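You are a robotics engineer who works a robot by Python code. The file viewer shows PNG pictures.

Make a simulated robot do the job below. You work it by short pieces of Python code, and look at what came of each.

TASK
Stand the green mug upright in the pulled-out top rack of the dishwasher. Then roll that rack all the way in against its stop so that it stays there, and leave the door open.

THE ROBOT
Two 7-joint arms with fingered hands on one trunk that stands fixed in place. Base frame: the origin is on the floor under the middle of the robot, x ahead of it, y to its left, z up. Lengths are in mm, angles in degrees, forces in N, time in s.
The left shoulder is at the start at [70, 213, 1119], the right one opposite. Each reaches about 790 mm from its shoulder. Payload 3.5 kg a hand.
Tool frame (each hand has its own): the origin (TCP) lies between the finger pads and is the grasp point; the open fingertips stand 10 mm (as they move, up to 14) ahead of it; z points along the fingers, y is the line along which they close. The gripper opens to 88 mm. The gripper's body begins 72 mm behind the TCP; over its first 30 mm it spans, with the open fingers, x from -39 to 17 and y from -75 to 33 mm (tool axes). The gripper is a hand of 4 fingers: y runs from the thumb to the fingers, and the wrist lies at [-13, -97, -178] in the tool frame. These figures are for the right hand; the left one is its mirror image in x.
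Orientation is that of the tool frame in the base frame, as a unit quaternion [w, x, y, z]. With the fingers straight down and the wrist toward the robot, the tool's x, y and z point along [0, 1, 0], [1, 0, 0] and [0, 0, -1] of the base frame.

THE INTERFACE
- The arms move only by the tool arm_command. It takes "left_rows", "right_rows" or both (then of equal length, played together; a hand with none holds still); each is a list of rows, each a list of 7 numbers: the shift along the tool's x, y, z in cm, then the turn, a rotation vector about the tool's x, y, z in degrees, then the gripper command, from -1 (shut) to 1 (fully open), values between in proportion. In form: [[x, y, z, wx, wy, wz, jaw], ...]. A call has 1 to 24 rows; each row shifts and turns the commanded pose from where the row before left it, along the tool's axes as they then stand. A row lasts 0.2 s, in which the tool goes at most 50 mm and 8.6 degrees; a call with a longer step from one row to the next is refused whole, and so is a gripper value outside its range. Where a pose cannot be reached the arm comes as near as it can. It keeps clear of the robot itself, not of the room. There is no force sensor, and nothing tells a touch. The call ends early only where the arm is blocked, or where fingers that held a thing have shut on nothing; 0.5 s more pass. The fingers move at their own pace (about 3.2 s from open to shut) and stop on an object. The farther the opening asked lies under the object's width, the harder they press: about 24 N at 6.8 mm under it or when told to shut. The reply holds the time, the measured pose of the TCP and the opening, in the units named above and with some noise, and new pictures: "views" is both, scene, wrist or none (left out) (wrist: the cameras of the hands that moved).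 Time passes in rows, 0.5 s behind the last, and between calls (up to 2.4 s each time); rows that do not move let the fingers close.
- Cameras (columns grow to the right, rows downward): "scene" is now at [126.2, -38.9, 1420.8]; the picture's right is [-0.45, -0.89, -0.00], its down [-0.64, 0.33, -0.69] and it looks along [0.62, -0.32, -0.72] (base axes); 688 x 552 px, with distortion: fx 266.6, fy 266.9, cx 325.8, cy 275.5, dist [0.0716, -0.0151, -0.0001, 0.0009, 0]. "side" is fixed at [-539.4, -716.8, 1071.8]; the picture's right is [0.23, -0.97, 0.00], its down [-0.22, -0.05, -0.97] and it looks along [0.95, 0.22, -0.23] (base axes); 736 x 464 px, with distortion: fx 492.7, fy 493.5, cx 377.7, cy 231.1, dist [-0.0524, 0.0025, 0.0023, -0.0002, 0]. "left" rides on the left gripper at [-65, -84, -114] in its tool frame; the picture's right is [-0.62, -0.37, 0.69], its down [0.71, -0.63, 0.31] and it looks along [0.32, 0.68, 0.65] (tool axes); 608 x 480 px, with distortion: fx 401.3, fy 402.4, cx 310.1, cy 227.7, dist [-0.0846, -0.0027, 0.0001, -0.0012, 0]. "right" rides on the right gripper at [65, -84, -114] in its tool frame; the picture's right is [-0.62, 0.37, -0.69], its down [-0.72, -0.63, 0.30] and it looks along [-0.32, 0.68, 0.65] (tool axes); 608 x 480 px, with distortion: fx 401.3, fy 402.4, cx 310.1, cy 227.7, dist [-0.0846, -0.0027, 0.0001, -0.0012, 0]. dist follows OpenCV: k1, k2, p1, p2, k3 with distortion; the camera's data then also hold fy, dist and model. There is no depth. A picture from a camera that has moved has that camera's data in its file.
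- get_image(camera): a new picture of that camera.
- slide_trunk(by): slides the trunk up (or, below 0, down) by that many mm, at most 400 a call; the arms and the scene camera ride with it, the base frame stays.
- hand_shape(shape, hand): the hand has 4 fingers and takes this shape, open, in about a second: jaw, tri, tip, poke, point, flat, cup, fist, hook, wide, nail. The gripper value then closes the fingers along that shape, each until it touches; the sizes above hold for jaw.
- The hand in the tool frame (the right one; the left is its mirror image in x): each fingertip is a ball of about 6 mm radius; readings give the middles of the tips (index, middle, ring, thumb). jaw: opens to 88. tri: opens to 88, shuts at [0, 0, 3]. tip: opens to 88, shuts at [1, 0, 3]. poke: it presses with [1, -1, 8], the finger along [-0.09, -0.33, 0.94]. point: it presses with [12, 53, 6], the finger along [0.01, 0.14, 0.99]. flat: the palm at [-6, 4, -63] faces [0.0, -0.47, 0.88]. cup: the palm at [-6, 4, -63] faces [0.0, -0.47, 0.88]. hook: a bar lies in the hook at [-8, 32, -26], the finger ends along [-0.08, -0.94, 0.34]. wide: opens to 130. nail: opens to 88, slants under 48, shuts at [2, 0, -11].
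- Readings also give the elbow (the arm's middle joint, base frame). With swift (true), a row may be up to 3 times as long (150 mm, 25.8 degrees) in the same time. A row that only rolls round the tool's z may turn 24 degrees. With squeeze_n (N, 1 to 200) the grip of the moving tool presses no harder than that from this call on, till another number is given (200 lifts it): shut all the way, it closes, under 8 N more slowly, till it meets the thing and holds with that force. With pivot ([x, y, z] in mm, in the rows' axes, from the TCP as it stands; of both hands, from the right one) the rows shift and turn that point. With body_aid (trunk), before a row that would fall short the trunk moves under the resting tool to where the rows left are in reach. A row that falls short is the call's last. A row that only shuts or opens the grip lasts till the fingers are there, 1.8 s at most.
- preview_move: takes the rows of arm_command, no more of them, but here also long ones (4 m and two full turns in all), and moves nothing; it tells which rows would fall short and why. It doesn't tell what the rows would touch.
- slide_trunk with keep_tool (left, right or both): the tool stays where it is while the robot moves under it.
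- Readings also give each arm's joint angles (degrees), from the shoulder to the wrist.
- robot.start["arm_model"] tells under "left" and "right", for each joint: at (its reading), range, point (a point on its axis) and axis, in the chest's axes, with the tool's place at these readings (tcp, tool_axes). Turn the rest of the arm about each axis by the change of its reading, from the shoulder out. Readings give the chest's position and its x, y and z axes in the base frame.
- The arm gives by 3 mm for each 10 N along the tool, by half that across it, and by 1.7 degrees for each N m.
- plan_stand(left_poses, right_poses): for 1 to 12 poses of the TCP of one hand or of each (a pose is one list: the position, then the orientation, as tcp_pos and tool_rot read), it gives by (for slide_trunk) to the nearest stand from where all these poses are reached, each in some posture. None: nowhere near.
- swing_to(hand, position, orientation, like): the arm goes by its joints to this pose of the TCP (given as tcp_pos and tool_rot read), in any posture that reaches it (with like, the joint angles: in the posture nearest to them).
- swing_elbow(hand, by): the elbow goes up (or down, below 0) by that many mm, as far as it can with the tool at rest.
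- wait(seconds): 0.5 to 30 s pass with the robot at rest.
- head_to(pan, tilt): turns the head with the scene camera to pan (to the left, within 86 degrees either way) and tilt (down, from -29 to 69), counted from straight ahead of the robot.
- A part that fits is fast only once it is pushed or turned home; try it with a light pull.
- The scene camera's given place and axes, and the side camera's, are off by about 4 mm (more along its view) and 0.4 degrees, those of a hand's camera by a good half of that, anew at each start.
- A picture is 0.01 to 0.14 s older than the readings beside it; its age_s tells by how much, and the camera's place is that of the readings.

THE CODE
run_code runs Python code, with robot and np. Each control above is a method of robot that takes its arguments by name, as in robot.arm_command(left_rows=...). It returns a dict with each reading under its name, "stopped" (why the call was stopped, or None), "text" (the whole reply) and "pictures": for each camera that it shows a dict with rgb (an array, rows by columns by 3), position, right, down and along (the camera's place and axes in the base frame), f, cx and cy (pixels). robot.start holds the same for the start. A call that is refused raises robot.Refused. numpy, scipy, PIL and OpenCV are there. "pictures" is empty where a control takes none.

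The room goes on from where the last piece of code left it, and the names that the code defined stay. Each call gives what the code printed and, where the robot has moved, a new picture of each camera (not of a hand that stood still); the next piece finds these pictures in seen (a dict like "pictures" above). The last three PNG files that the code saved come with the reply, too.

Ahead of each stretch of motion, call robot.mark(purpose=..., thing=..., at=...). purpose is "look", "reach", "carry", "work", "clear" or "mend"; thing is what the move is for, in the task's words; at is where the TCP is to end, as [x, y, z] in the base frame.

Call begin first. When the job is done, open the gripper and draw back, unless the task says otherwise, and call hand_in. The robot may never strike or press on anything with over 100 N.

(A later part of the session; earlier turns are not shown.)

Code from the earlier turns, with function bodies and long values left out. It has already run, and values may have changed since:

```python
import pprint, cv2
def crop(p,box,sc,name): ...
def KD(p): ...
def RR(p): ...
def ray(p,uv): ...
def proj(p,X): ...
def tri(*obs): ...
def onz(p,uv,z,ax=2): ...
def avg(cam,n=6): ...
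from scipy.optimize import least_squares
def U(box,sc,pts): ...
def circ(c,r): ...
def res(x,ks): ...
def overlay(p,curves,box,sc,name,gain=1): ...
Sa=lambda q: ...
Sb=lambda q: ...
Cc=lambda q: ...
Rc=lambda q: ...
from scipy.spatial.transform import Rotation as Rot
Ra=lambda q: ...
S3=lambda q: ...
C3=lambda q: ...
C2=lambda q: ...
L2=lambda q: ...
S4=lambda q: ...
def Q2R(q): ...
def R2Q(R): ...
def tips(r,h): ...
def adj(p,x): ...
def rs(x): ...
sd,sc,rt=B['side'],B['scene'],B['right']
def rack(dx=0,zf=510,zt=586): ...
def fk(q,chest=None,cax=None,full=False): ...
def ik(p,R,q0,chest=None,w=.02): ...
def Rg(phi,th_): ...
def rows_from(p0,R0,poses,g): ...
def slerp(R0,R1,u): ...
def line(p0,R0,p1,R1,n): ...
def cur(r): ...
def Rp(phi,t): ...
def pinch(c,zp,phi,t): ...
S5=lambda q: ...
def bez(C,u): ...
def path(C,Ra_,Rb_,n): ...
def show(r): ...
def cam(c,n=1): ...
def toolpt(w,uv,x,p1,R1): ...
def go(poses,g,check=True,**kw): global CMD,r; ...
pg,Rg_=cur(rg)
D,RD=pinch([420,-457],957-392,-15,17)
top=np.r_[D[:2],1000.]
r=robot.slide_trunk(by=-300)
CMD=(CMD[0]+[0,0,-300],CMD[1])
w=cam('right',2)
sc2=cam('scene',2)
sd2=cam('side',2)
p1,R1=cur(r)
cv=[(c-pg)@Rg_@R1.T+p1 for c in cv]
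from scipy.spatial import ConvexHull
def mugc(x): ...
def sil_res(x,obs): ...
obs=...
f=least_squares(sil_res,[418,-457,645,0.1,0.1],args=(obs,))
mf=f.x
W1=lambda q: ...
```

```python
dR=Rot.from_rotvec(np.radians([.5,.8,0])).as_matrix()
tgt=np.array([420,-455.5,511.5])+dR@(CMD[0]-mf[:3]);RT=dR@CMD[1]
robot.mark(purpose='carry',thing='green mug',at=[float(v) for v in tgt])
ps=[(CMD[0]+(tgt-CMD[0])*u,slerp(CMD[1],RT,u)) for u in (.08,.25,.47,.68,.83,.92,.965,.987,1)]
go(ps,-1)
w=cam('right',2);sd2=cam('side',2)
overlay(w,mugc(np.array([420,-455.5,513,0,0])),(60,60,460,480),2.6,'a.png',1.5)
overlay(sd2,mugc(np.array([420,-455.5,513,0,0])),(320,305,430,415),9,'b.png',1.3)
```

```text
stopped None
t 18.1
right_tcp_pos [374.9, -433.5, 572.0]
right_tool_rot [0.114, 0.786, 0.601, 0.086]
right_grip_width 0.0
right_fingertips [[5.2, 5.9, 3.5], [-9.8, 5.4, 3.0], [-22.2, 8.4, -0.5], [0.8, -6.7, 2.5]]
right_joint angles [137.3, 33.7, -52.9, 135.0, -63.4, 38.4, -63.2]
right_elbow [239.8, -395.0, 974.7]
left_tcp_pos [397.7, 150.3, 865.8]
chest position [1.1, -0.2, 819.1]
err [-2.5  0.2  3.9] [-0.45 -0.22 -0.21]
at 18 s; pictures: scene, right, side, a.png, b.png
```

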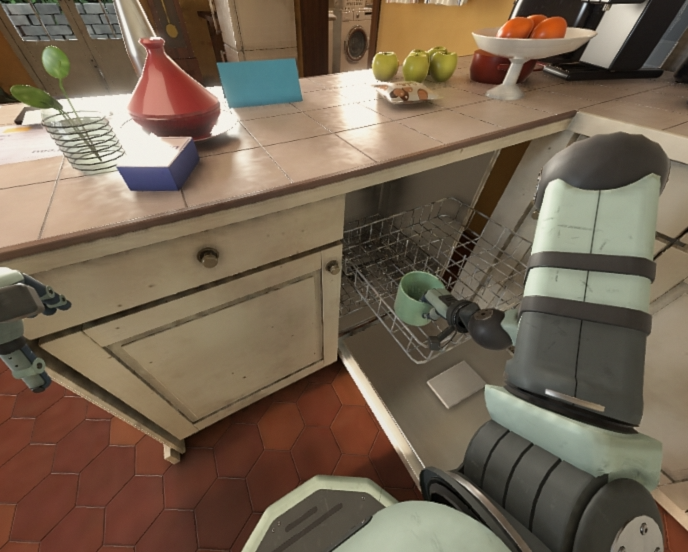

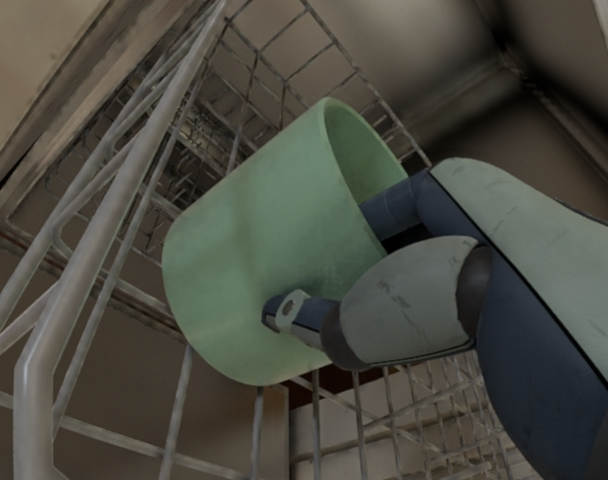

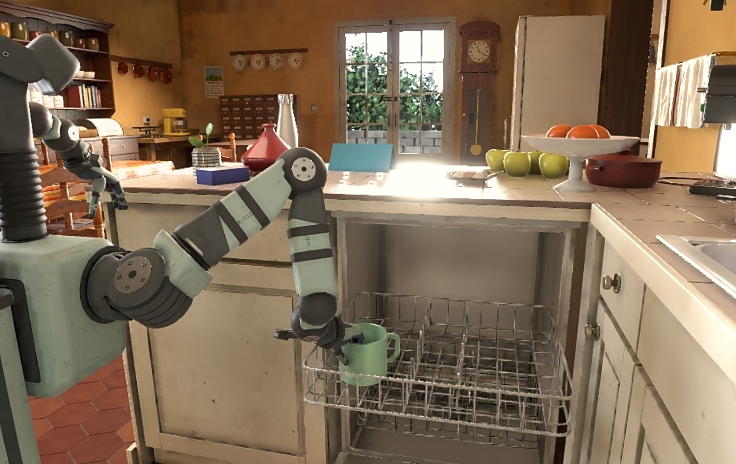

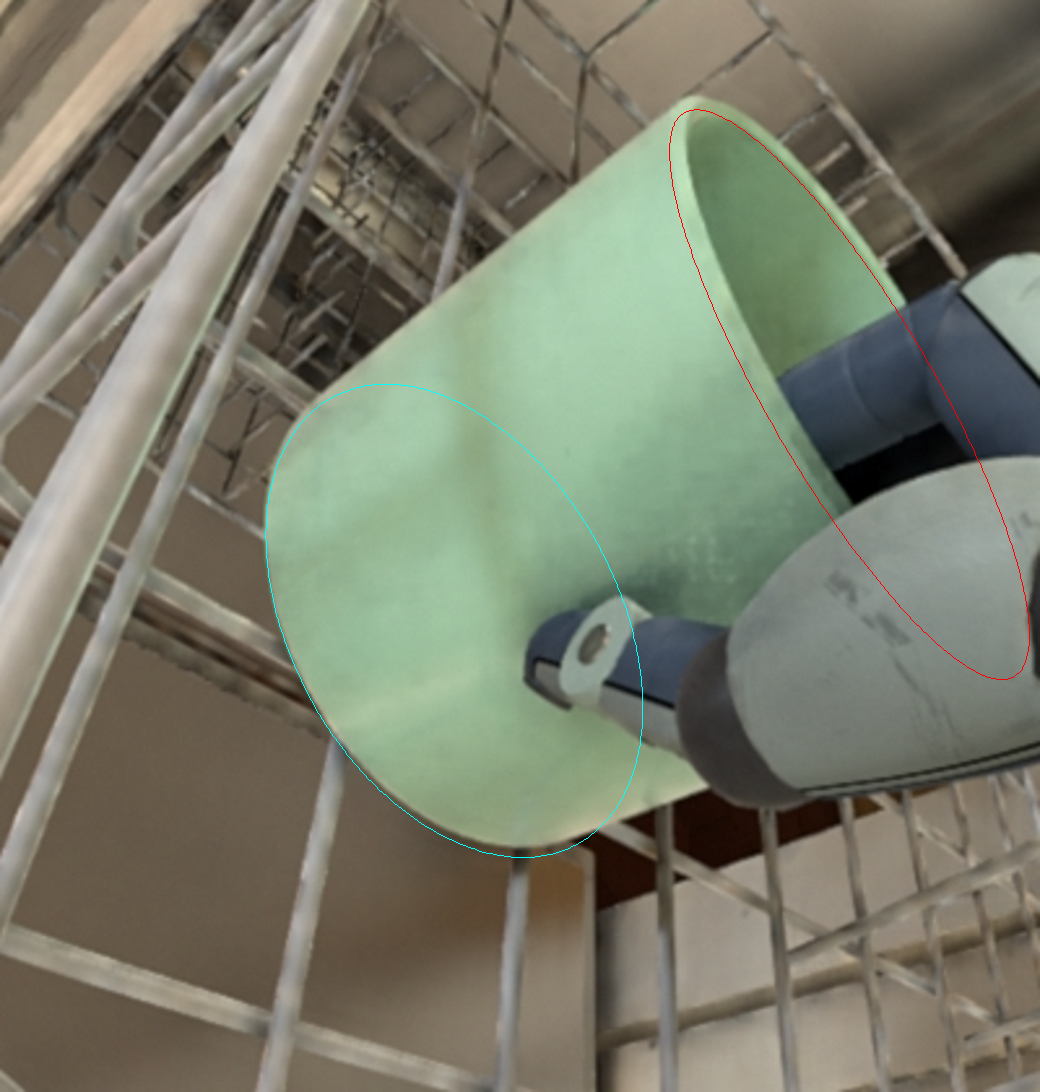

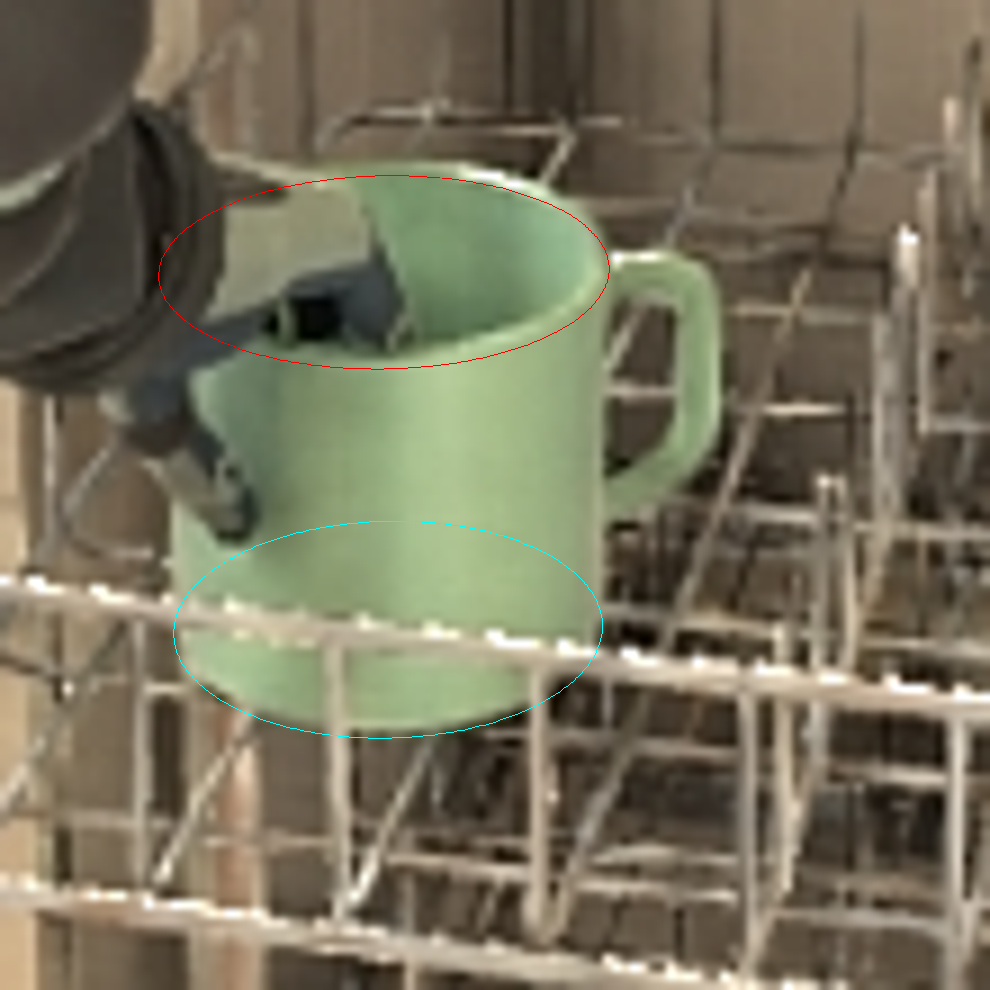

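```python
up=CMD[0]+[0,0,82]
robot.mark(purpose='clear',thing='green mug',at=[float(v) for v in up])
ps=[CMD]+path([CMD[0],up],CMD[1],CMD[1],5)
go(ps,-.2)
sd2=cam('side',2)
overlay(sd2,mugc(np.array([420,-455.5,516,0,0])),(320,305,430,415),9,'b.png',1.3)
```

```text
stopped None
t 21.6
right_tcp_pos [375.9, -434.0, 650.8]
right_tool_rot [0.109, 0.787, 0.601, 0.086]
right_grip_width 36.0
right_fingertips [[5.6, 24.2, 3.1], [-8.9, 23.7, 2.1], [-23.3, 24.7, -0.5], [0.0, -24.5, 2.0]]
right_joint angles [147.6, 16.2, -64.3, 139.4, -61.0, 27.0, -49.3]
right_elbow [227.9, -320.8, 1045.6]
left_tcp_pos [399.2, 149.1, 867.0]
chest position [2.0, 0.1, 818.6]
err [-1.5 -0.3  0.7] [ 0.01  0.14 -0.23]
at 22 s; pictures: scene, right, side, b.png
```

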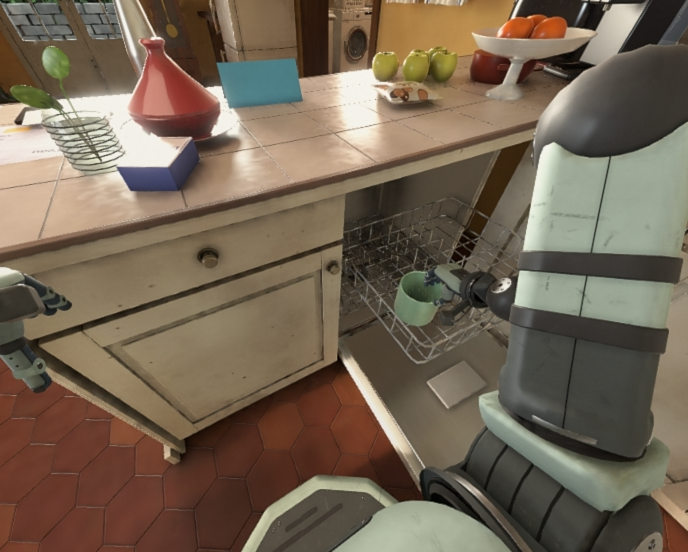

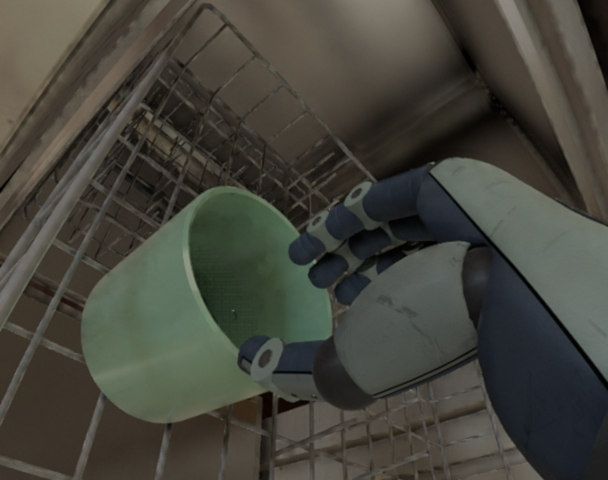

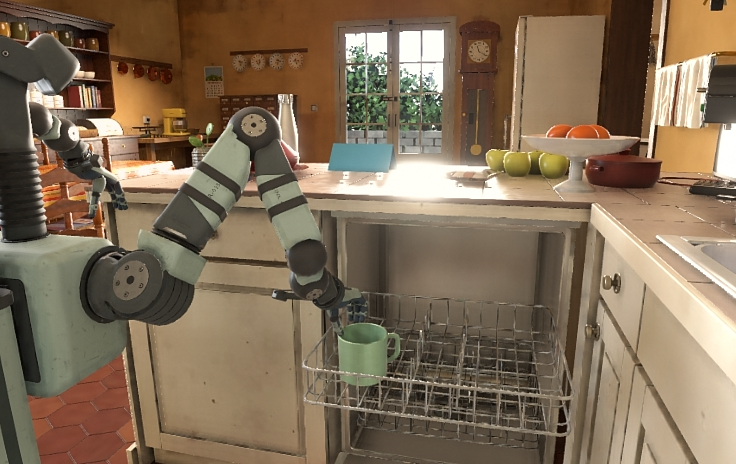

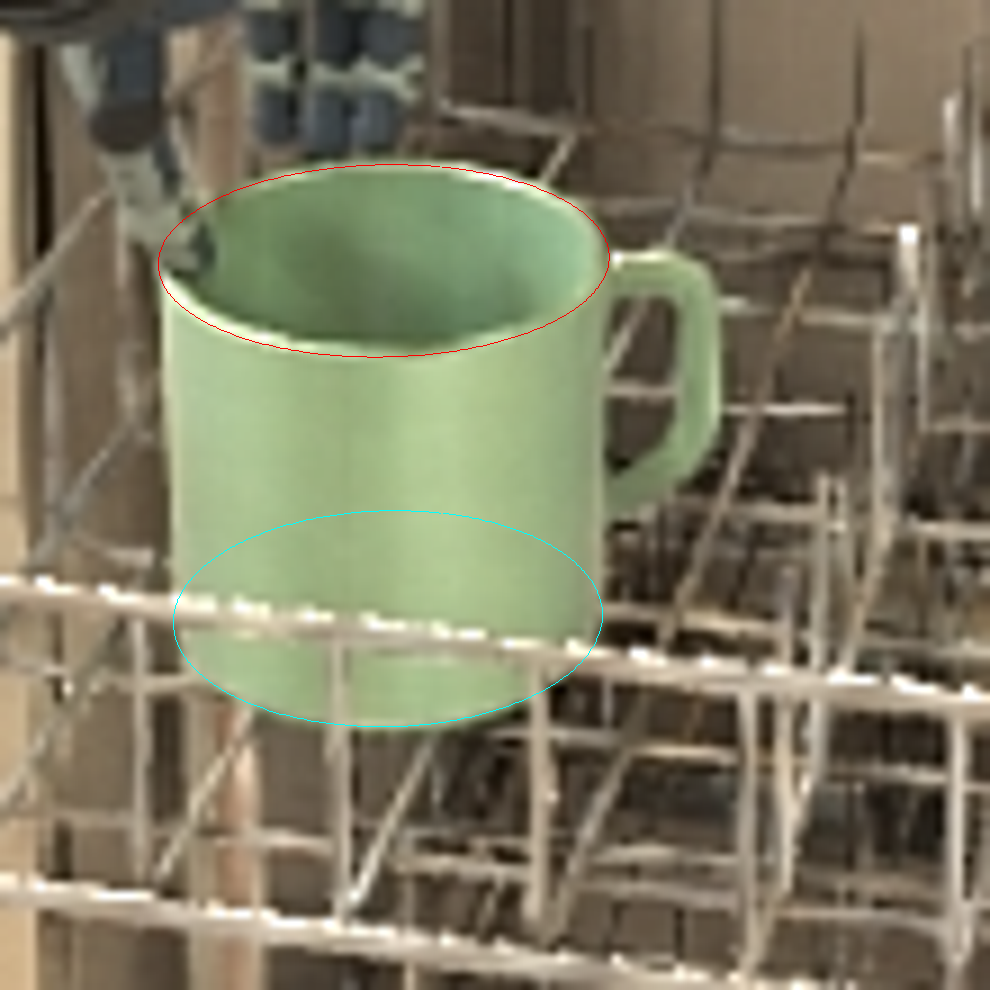

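```python
RP=Rp(-2,20);S0=np.array([243,-536,560.])
ps=path([CMD[0],[270,-515,655],[232,-536,635],S0],CMD[1],RP,9)
print(np.array([p for p,_ in ps]).round())
robot.mark(purpose='reach',thing='top rack',at=[float(v) for v in S0])
go(ps,-.2)
w=cam('right',2)
overlay(w,[np.array([[296,y,586] for y in range(-420,-860,-10)]),np.array([[296,y,515] for y in range(-420,-860,-10)])],(0,0,608,480),2,'a.png',1.5)
```

```text
[[ 368. -441.  650.]
 [ 350. -454.  651.]
 [ 327. -471.  650.]
 [ 300. -491.  647.]
 [ 273. -510.  639.]
 [ 251. -526.  620.]
 [ 242. -534.  594.]
 [ 242. -536.  572.]
 [ 243. -536.  560.]]
stopped None
t 24.0
right_tcp_pos [241.3, -537.1, 558.0]
right_tool_rot [0.127, 0.71, 0.682, 0.12]
right_grip_width 36.0
right_fingertips [[5.6, 24.2, 3.1], [-8.9, 23.7, 2.1], [-23.3, 24.7, -0.5], [0.0, -24.5, 2.0]]
right_joint angles [163.9, 60.3, -94.1, 113.0, -76.9, -1.4, -83.0]
right_elbow [102.2, -483.8, 935.4]
left_tcp_pos [399.1, 148.9, 867.0]
chest position [0.8, -1.4, 819.3]
err [-1.7 -1.1 -2. ] [-0.17 -0.12 -0.33]
at 24 s; pictures: scene, right, side, a.png
```

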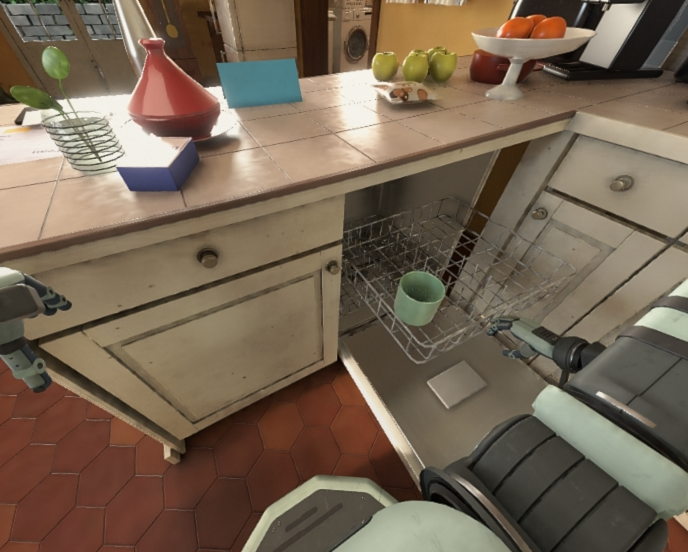

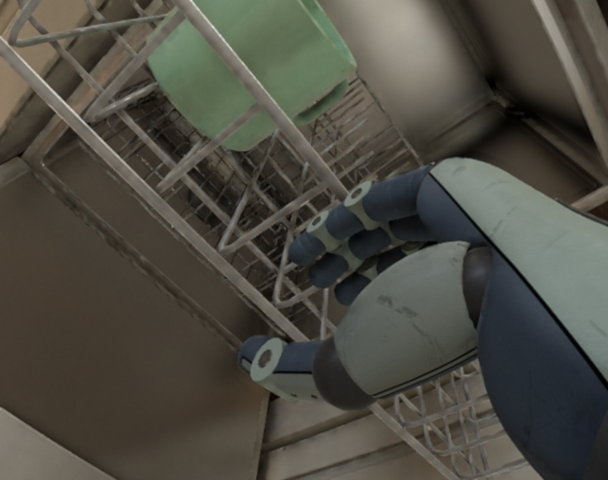

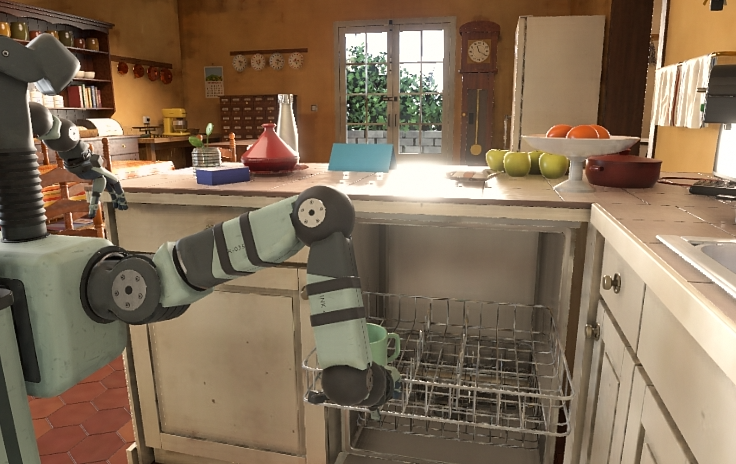

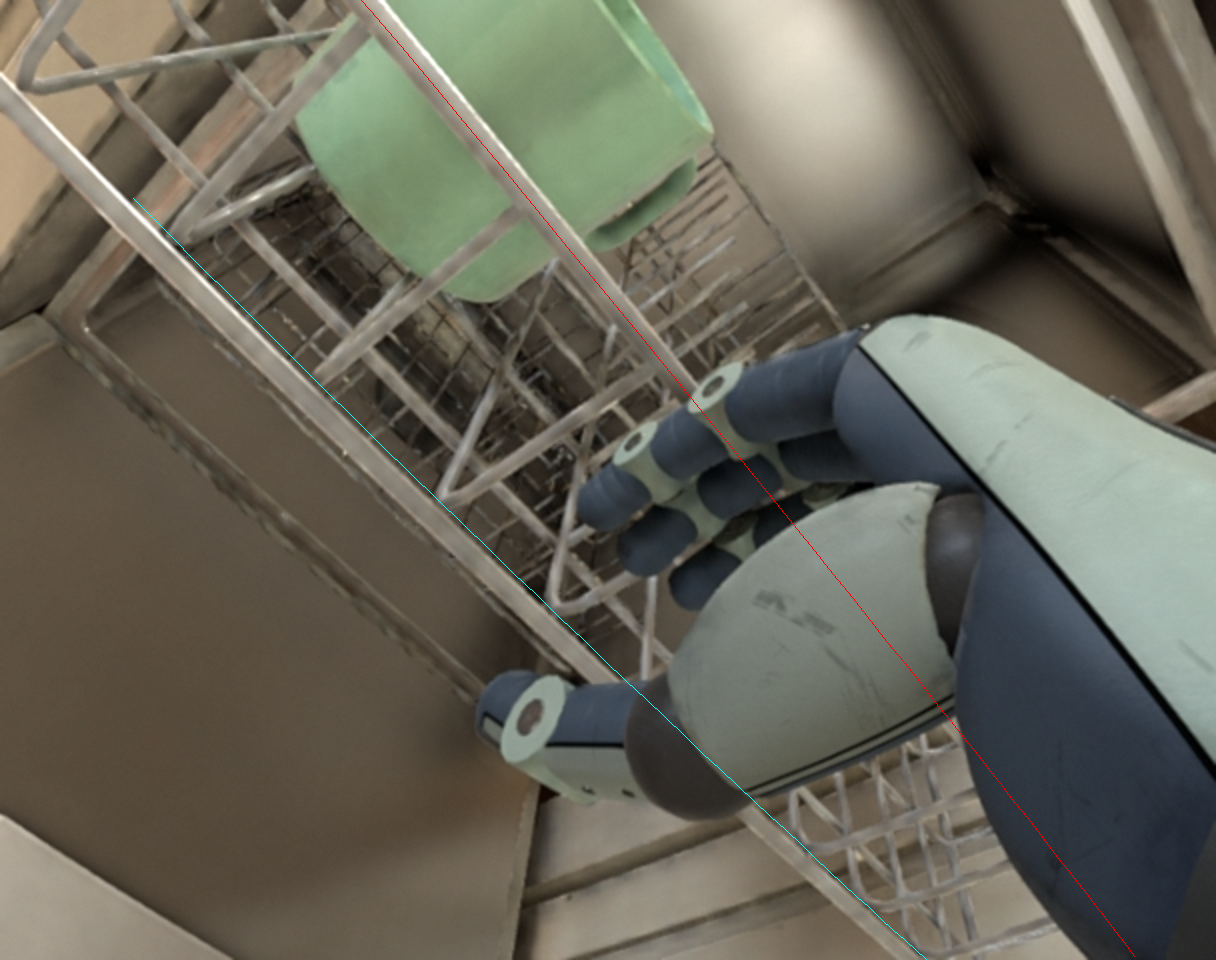

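```python
robot.mark(purpose='work',thing='top rack',at=[655.,-536.,561.])
def push(steps):
    xs=CMD[0][0]+np.cumsum(steps)
    return go([(np.array([x,-536,561.]),RP) for x in xs],-.2)
def rail(x): return [np.array([[x,y,586] for y in range(-420,-860,-10)]),np.array([[x-4,y,514] for y in range(-420,-860,-10)])]
push([6,7,6,6,8,10,11,10,7,4])
w=cam('right',2);sc2=cam('scene',2)
xr=r['right_tcp_pos'][0]+38
overlay(w,rail(xr),(0,0,608,480),2,'a.png',1.5)
overlay(sc2,[rack(xr-296)[0]]+mugc(np.array([420+xr-296,-455.5,516,0,0])),(330,170,600,380),4.5,'b.png',1.4)
```

```text
stopped None
t 26.4
right_tcp_pos [316.7, -535.8, 559.6]
right_tool_rot [0.126, 0.707, 0.685, 0.12]
right_grip_width 36.4
right_fingertips [[5.6, 24.2, 3.1], [-8.9, 23.7, 2.1], [-23.3, 24.7, -0.5], [0.0, -24.5, 2.0]]
right_joint angles [153.3, 55.9, -74.1, 110.6, -68.7, 5.6, -74.4]
right_elbow [141.6, -472.3, 943.4]
left_tcp_pos [399.1, 148.8, 867.0]
chest position [1.0, -1.4, 818.8]
err [-1.3  0.2 -1.4] [-0.17 -0.04  0.16]
at 26 s; pictures: scene, right, side, a.png, b.png
```

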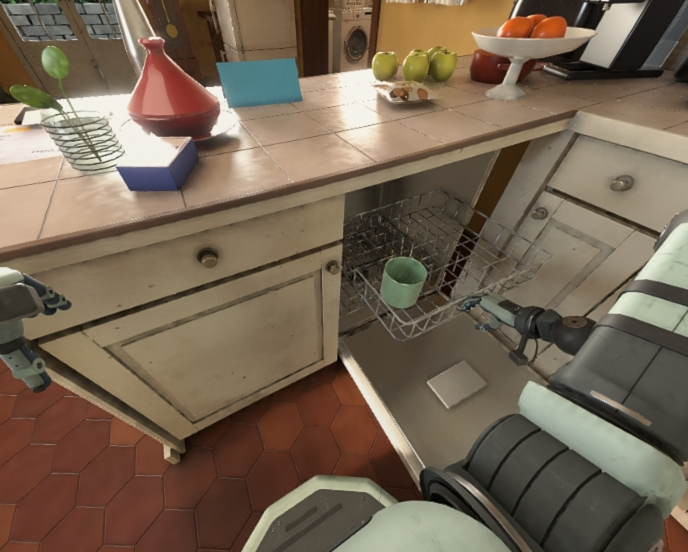

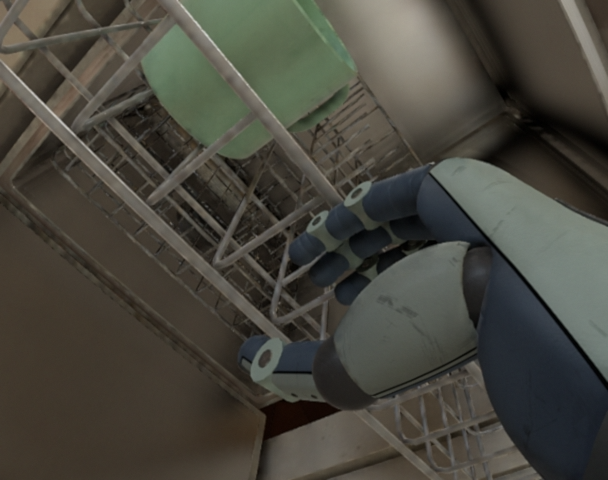

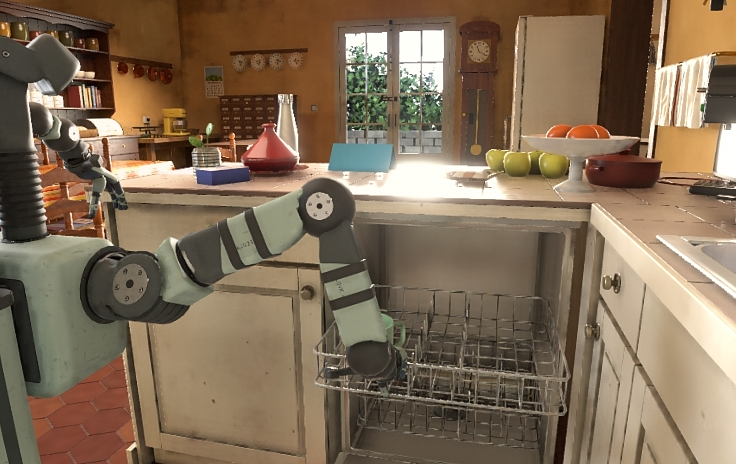

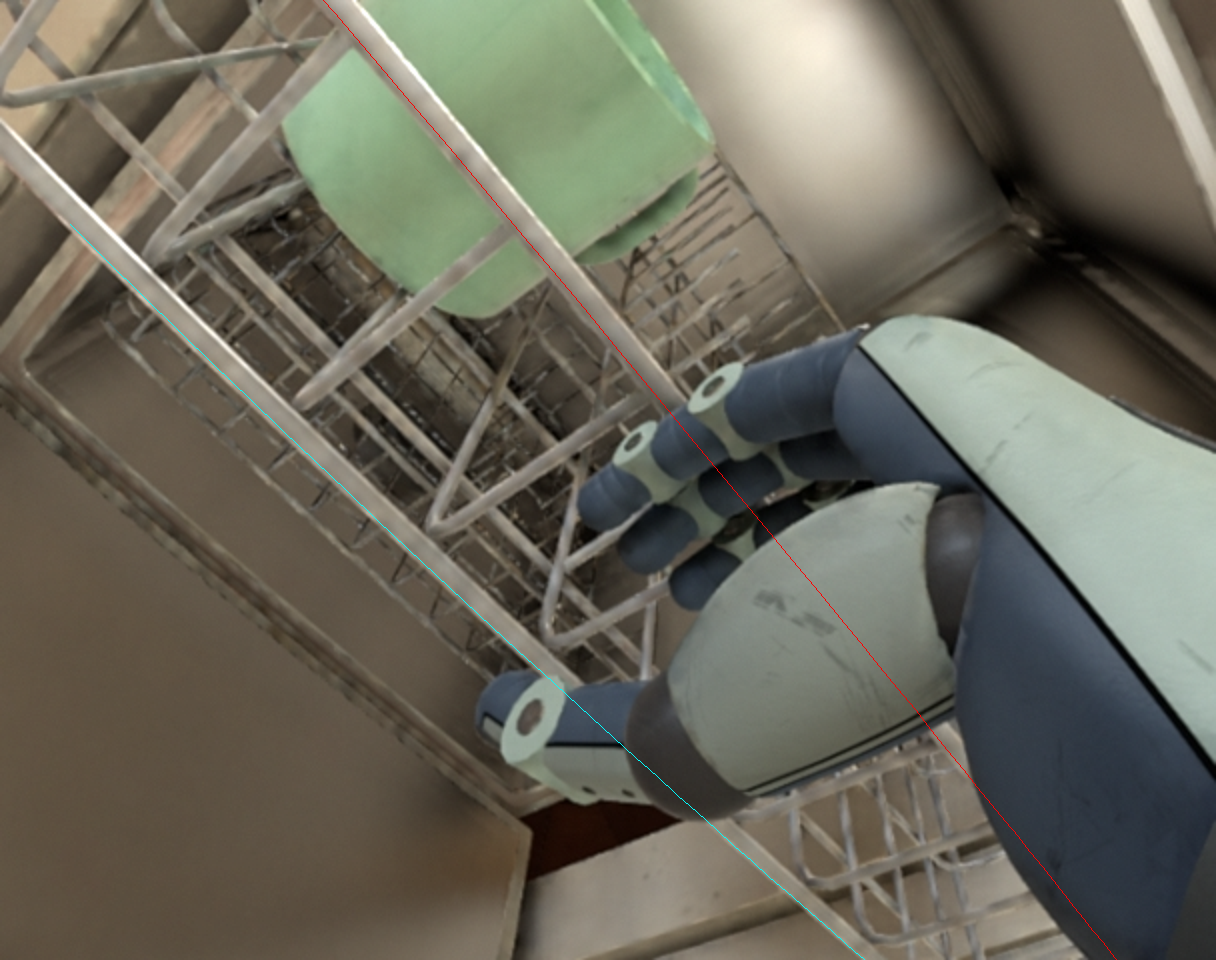

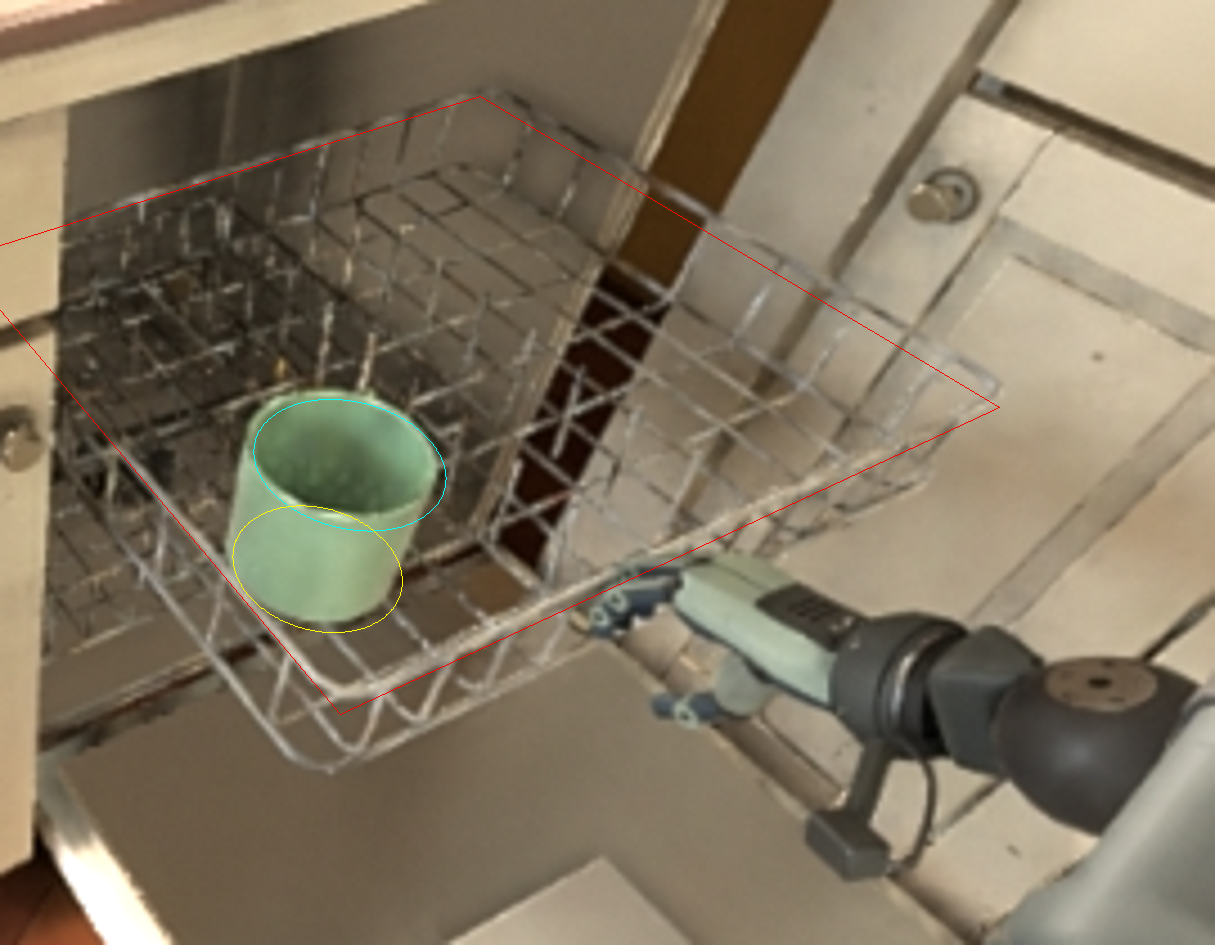

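```python
push([5,11,17,22,24,24,24,24,24,24,22,19,15,11,8,4])
w=cam('right',2);sc2=cam('scene',2);sd2=cam('side',2)
xr=r['right_tcp_pos'][0]+43
overlay(w,rail(xr),(0,0,608,480),2,'a.png',1.5)
overlay(sd2,[rack(xr-296)[0]]+mugc(np.array([420+xr-296,-455.5,516,0,0])),(320,200,600,464),4.5,'b.png',1.4)
```

```text
stopped None
t 30.5
right_tcp_pos [593.7, -536.2, 560.6]
right_tool_rot [0.126, 0.707, 0.685, 0.12]
right_grip_width 36.0
right_fingertips [[5.6, 24.2, 3.1], [-8.9, 23.7, 2.1], [-23.3, 24.7, -0.5], [0.0, -24.5, 2.0]]
right_joint angles [117.9, 46.3, -14.8, 68.6, -33.2, 3.3, -36.6]
right_elbow [259.9, -430.4, 888.0]
left_tcp_pos [399.2, 148.7, 867.1]
chest position [1.9, -1.2, 819.0]
err [-2.3 -0.2 -0.4] [-0.17 -0.04  0.16]
at 31 s; pictures: scene, right, side, a.png, b.png
```

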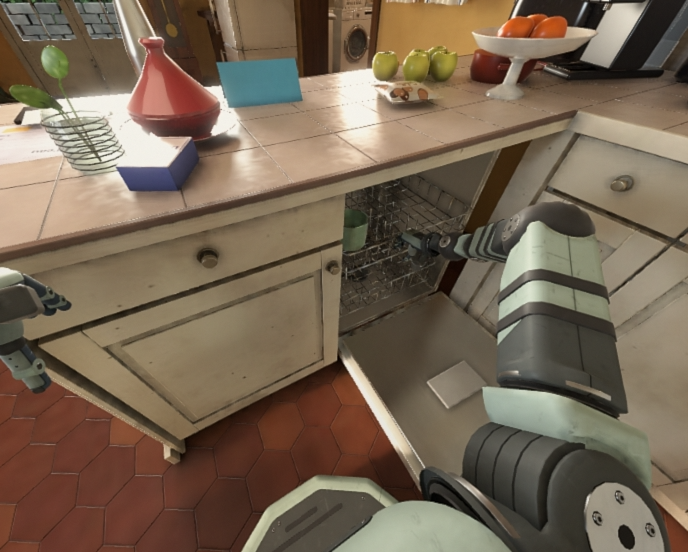

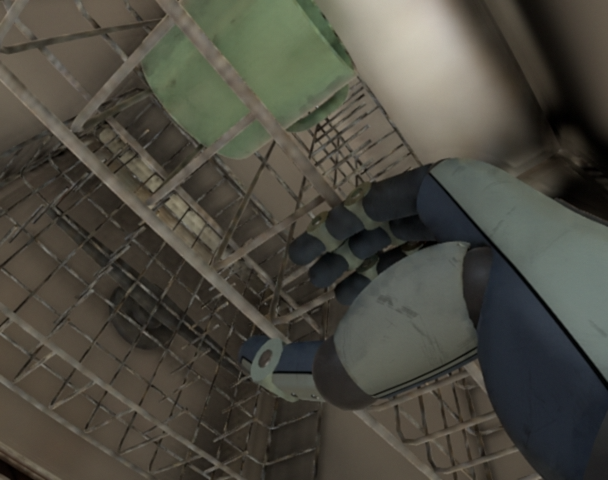

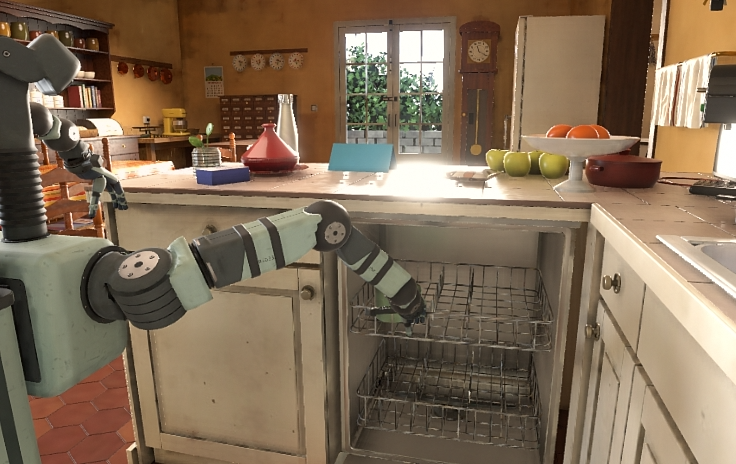

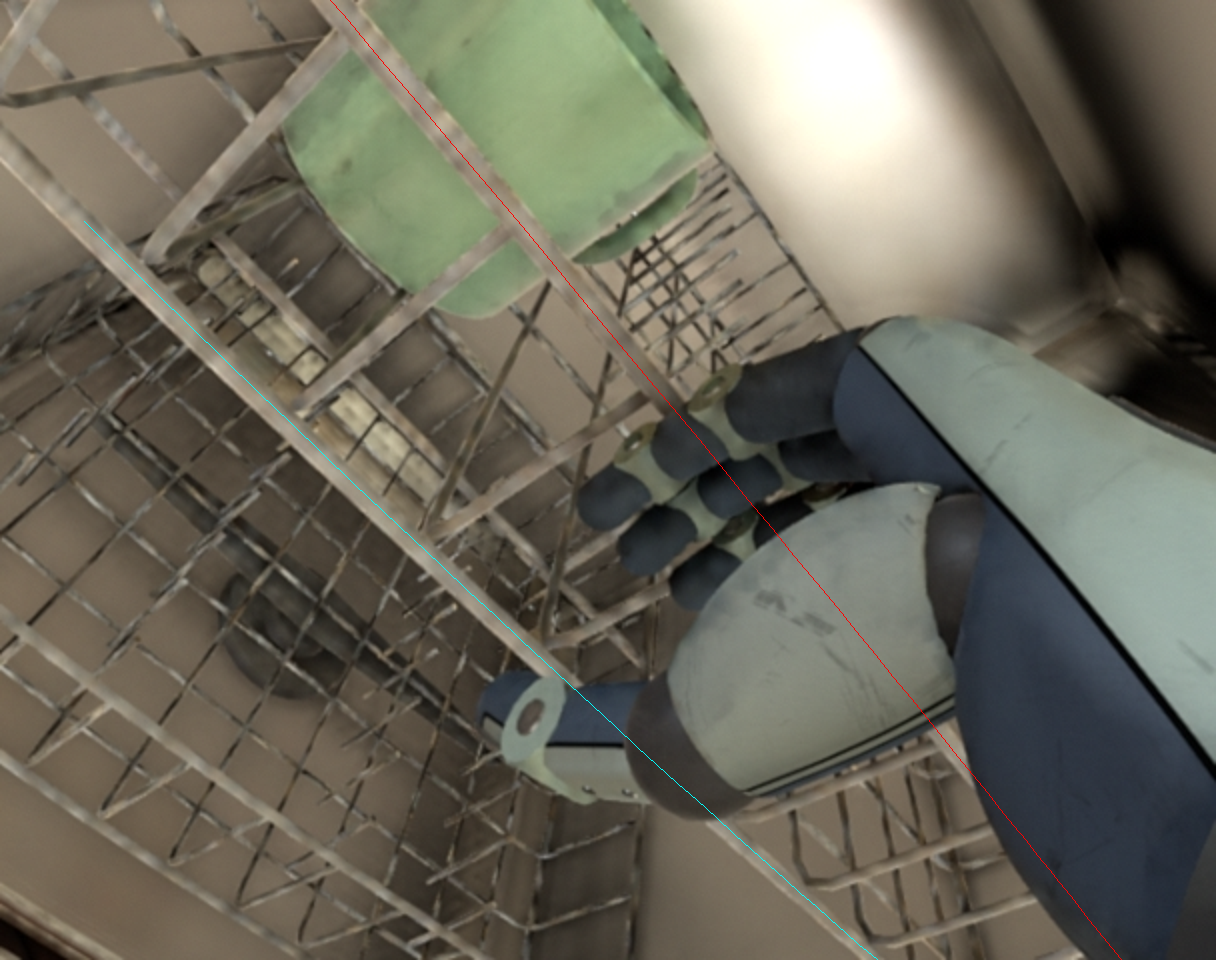

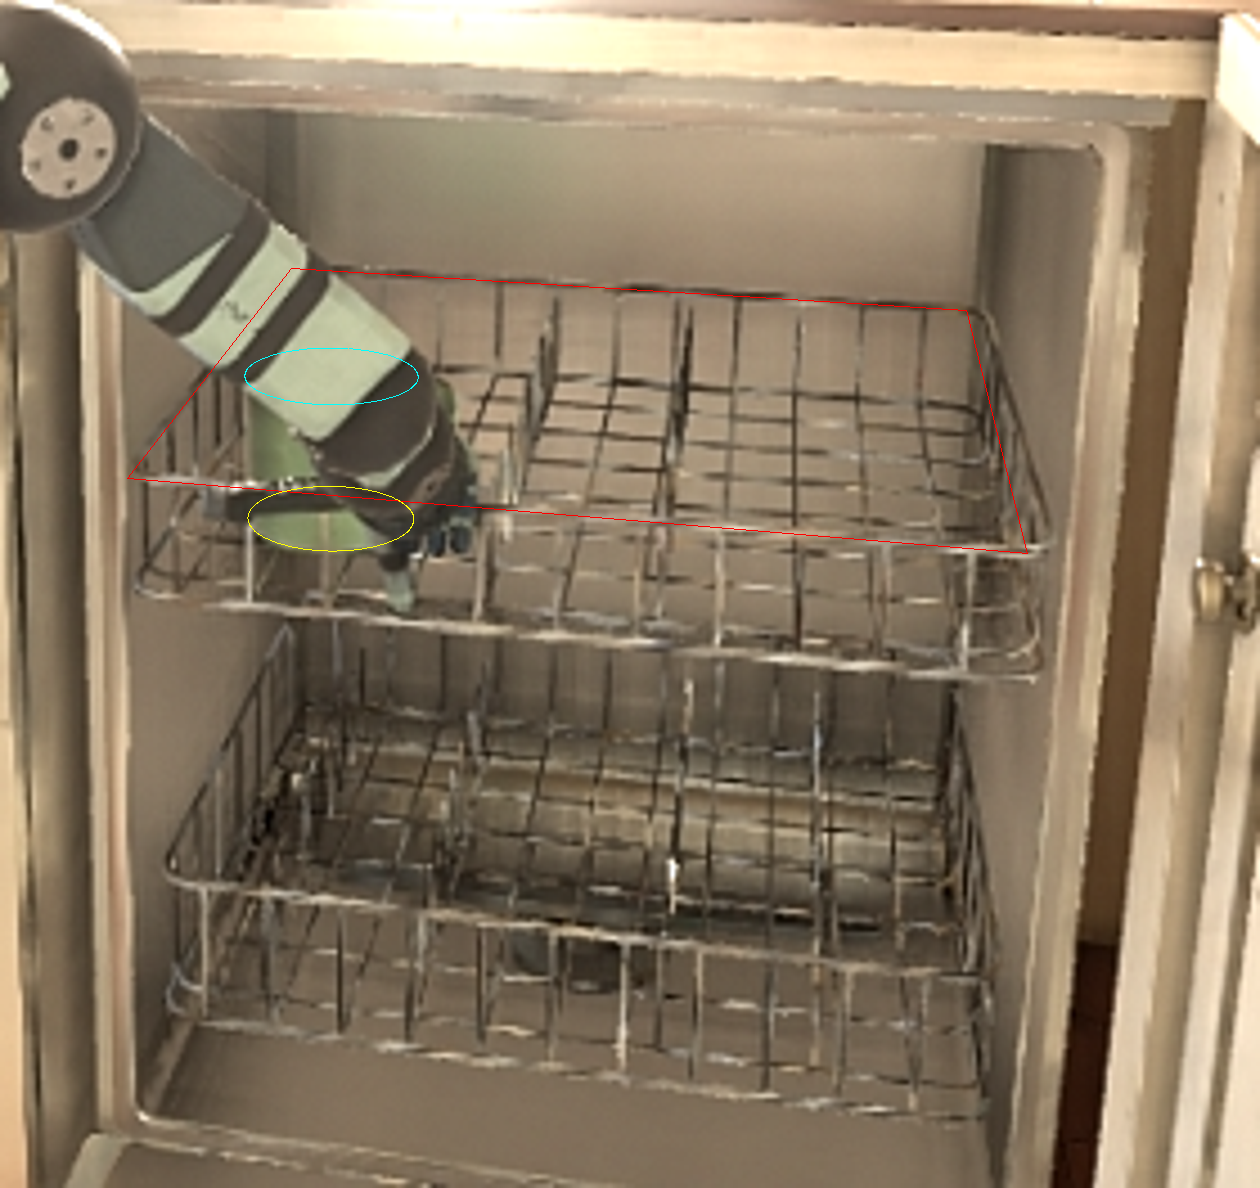

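```python
def xz(*obs):
    M=[];b=[]
    for p,uv in obs:
        o,d=ray(p,uv);n=np.array([d[2],-d[0]]);n/=np.linalg.norm(n);M.append(n);b.append(n@o[[0,2]])
    return np.linalg.lstsq(np.array(M),np.array(b),rcond=None)[0].round(1)
W2=lambda q:U((0,0),2,[q])[0];S6=lambda q:U((320,200),4.5,[q])[0]
print('lower top',xz((w,W2((200,765))),(w,W2((400,905))),(sd2,S6((625,937)))))
print('lower bot',xz((w,W2((170,868))),(sd2,S6((625,1078)))))
print('upper top',xz((w,W2((520,222))),(sd2,S6((720,527)))))
print('upper bot',xz((w,W2((300,432))),(sd2,S6((720,652)))))
```

```text
lower top [689.  290.8]
lower bot [693.2 188.5]
upper top [640.9 585. ]
upper bot [634.3 512.7]
at 31 s; pictures: none, as the robot has not moved
```

```python
f0=np.array(r['right_fingertips'])
def st():
    p,R=cur(r);return p[0]-CMD[0][0],np.abs(np.array(r['right_fingertips'])-f0).max(),np.degrees(Rot.from_matrix(R@CMD[1].T).as_rotvec())[1]
def show(r): print(r['stopped'],r['right_tcp_pos'],CMD[0],np.round(st(),2),r['right_fingertips'][:3],r['chest position'])
for steps in ([4,7,8,7,5,3],[3,3],[3,3],[3,3],[2.5,2.5]):
    if push(steps) is None: break
    a,b,c=st()
    if r['stopped'] or a<-4 or b>1.8 or c>.45: break
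w=cam('right',2);sd2=cam('side',2)
xr=r['right_tcp_pos'][0]+43
overlay(w,rail(xr),(0,0,608,480),2,'a.png',1.5)
```

```text
None [627.2, -536.8, 560.5] [ 630. -536.  561.] [-2.8   0.   -0.03] [[5.6, 24.2, 3.1], [-8.9, 23.7, 2.1], [-23.3, 24.7, -0.5]] [1.9, -1.2, 819.0]
None [634.6, -535.9, 560.4] [ 636. -536.  561.] [-1.4   0.   -0.04] [[5.6, 24.2, 3.1], [-8.9, 23.7, 2.1], [-23.3, 24.7, -0.5]] [1.9, -1.2, 819.0]
None [639.0, -536.8, 559.2] [ 642. -536.  561.] [-3.    0.   -0.04] [[5.6, 24.2, 3.1], [-8.9, 23.7, 2.1], [-23.3, 24.7, -0.5]] [2.0, -1.2, 819.0]
None [644.9, -536.1, 559.6] [ 648. -536.  561.] [-3.1   1.2  -0.12] [[5.6, 24.2, 3.1], [-9.9, 23.0, 3.3], [-23.3, 24.7, -0.5]] [2.0, -1.2, 819.0]
None [650.3, -536.2, 561.2] [ 653. -536.  561.] [-2.7   0.6  -0.12] [[5.6, 24.2, 3.1], [-8.5, 23.1, 2.1], [-23.3, 24.7, -0.5]] [2.0, -1.2, 819.0]
at 35 s; pictures: scene, right, side, a.png
```

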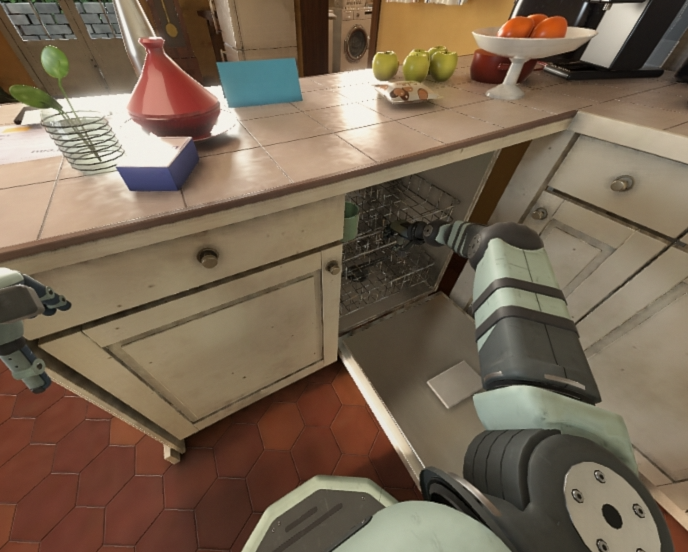

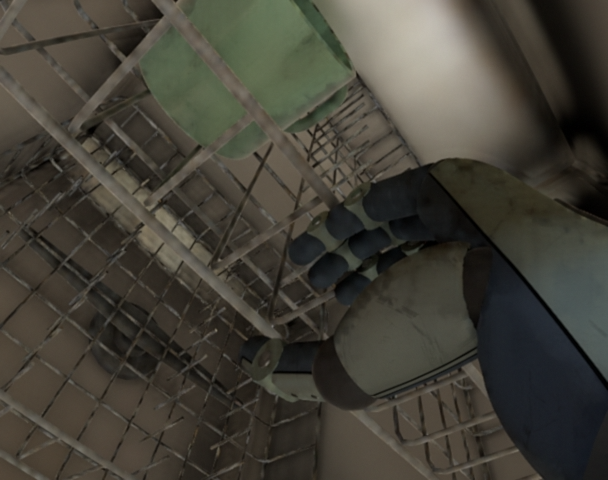

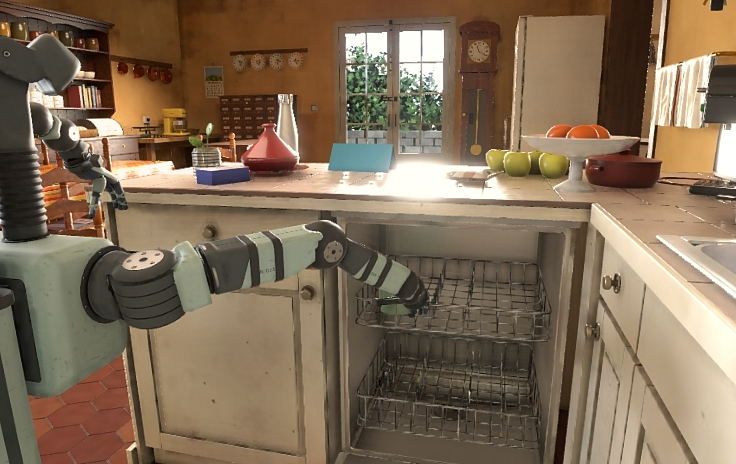

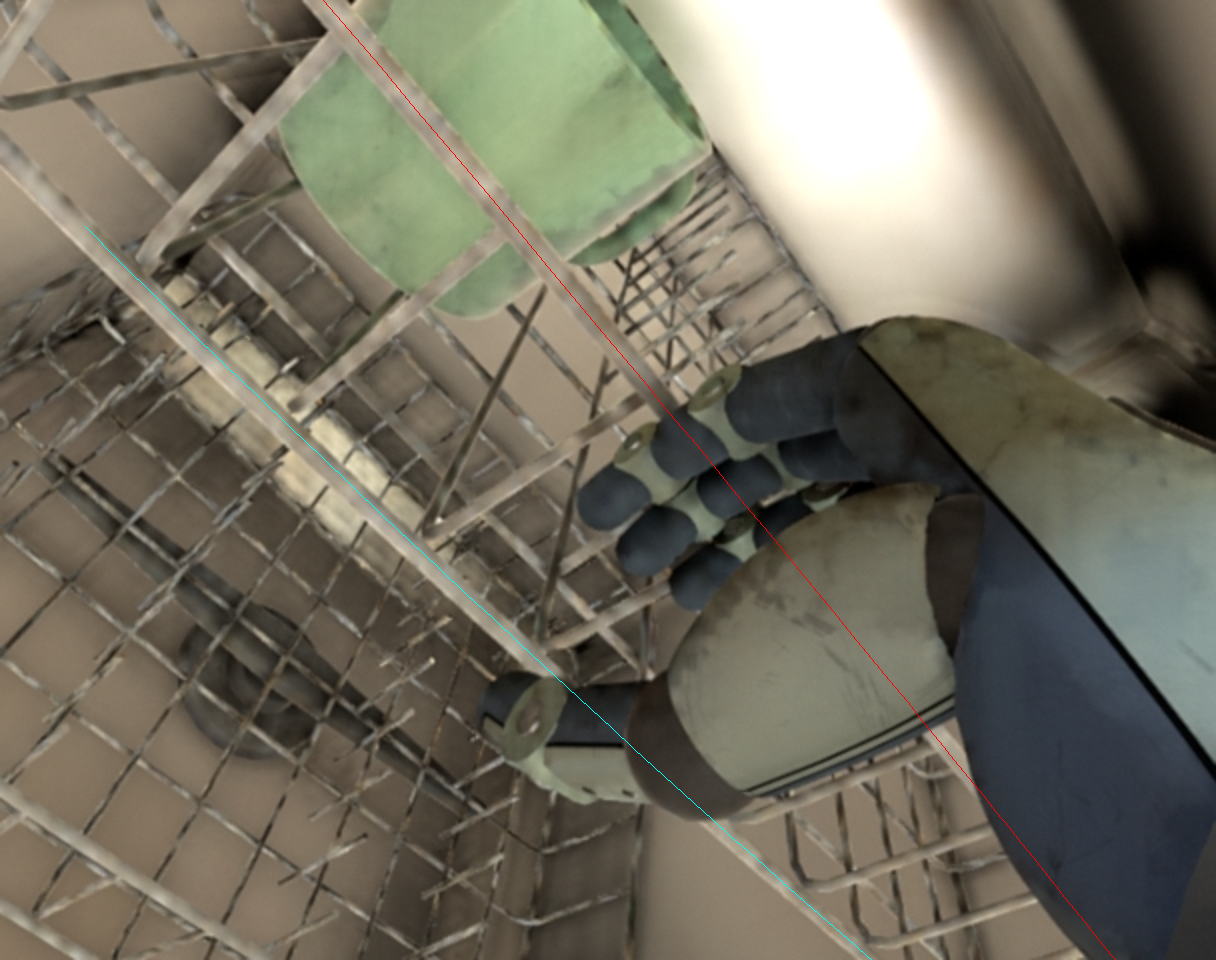

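```python
wA,sdA,scA=w,cam('side',4),cam('scene',4)
push([2.5,2.5])
w=cam('right',2);sdB,scB=cam('side',4),cam('scene',4)
def shift(a,b,box):
    g=lambda p:np.float32(np.mean(p['rgb'],2)[box[1]:box[3],box[0]:box[2]])
    M=np.eye(2,3,dtype=np.float32)
    cc,M=cv2.findTransformECC(g(a),g(b),M,cv2.MOTION_TRANSLATION,(3,200,1e-6),None,1);return round(cc,3),M[:,2].round(2)
print('rack px',shift(sdA,sdB,(450,295,535,345)),'ref',shift(sdA,sdB,(450,400,535,450)),'per 5mm',np.diff(proj(sd,[[692,-750,550],[697,-750,550]]),axis=0))
overlay(w,rail(r['right_tcp_pos'][0]+43),(0,0,608,480),2,'a.png',1.5)
```

```text
None [653.2, -536.2, 561.3] [ 658. -536.  561.] [-4.8  2.7 -0.2] [[5.6, 24.2, 3.1], [-8.4, 21.0, 3.2], [-23.3, 24.7, -0.5]] [1.5, -0.9, 819.0]
rack px (0.746, array([ 0.18, -0.04], dtype=float32)) ref (1.0, array([0.01, 0.  ], dtype=float32)) per 5mm [[-0.00828915 -0.75965711]]
at 36 s; pictures: scene, right, side, a.png
```

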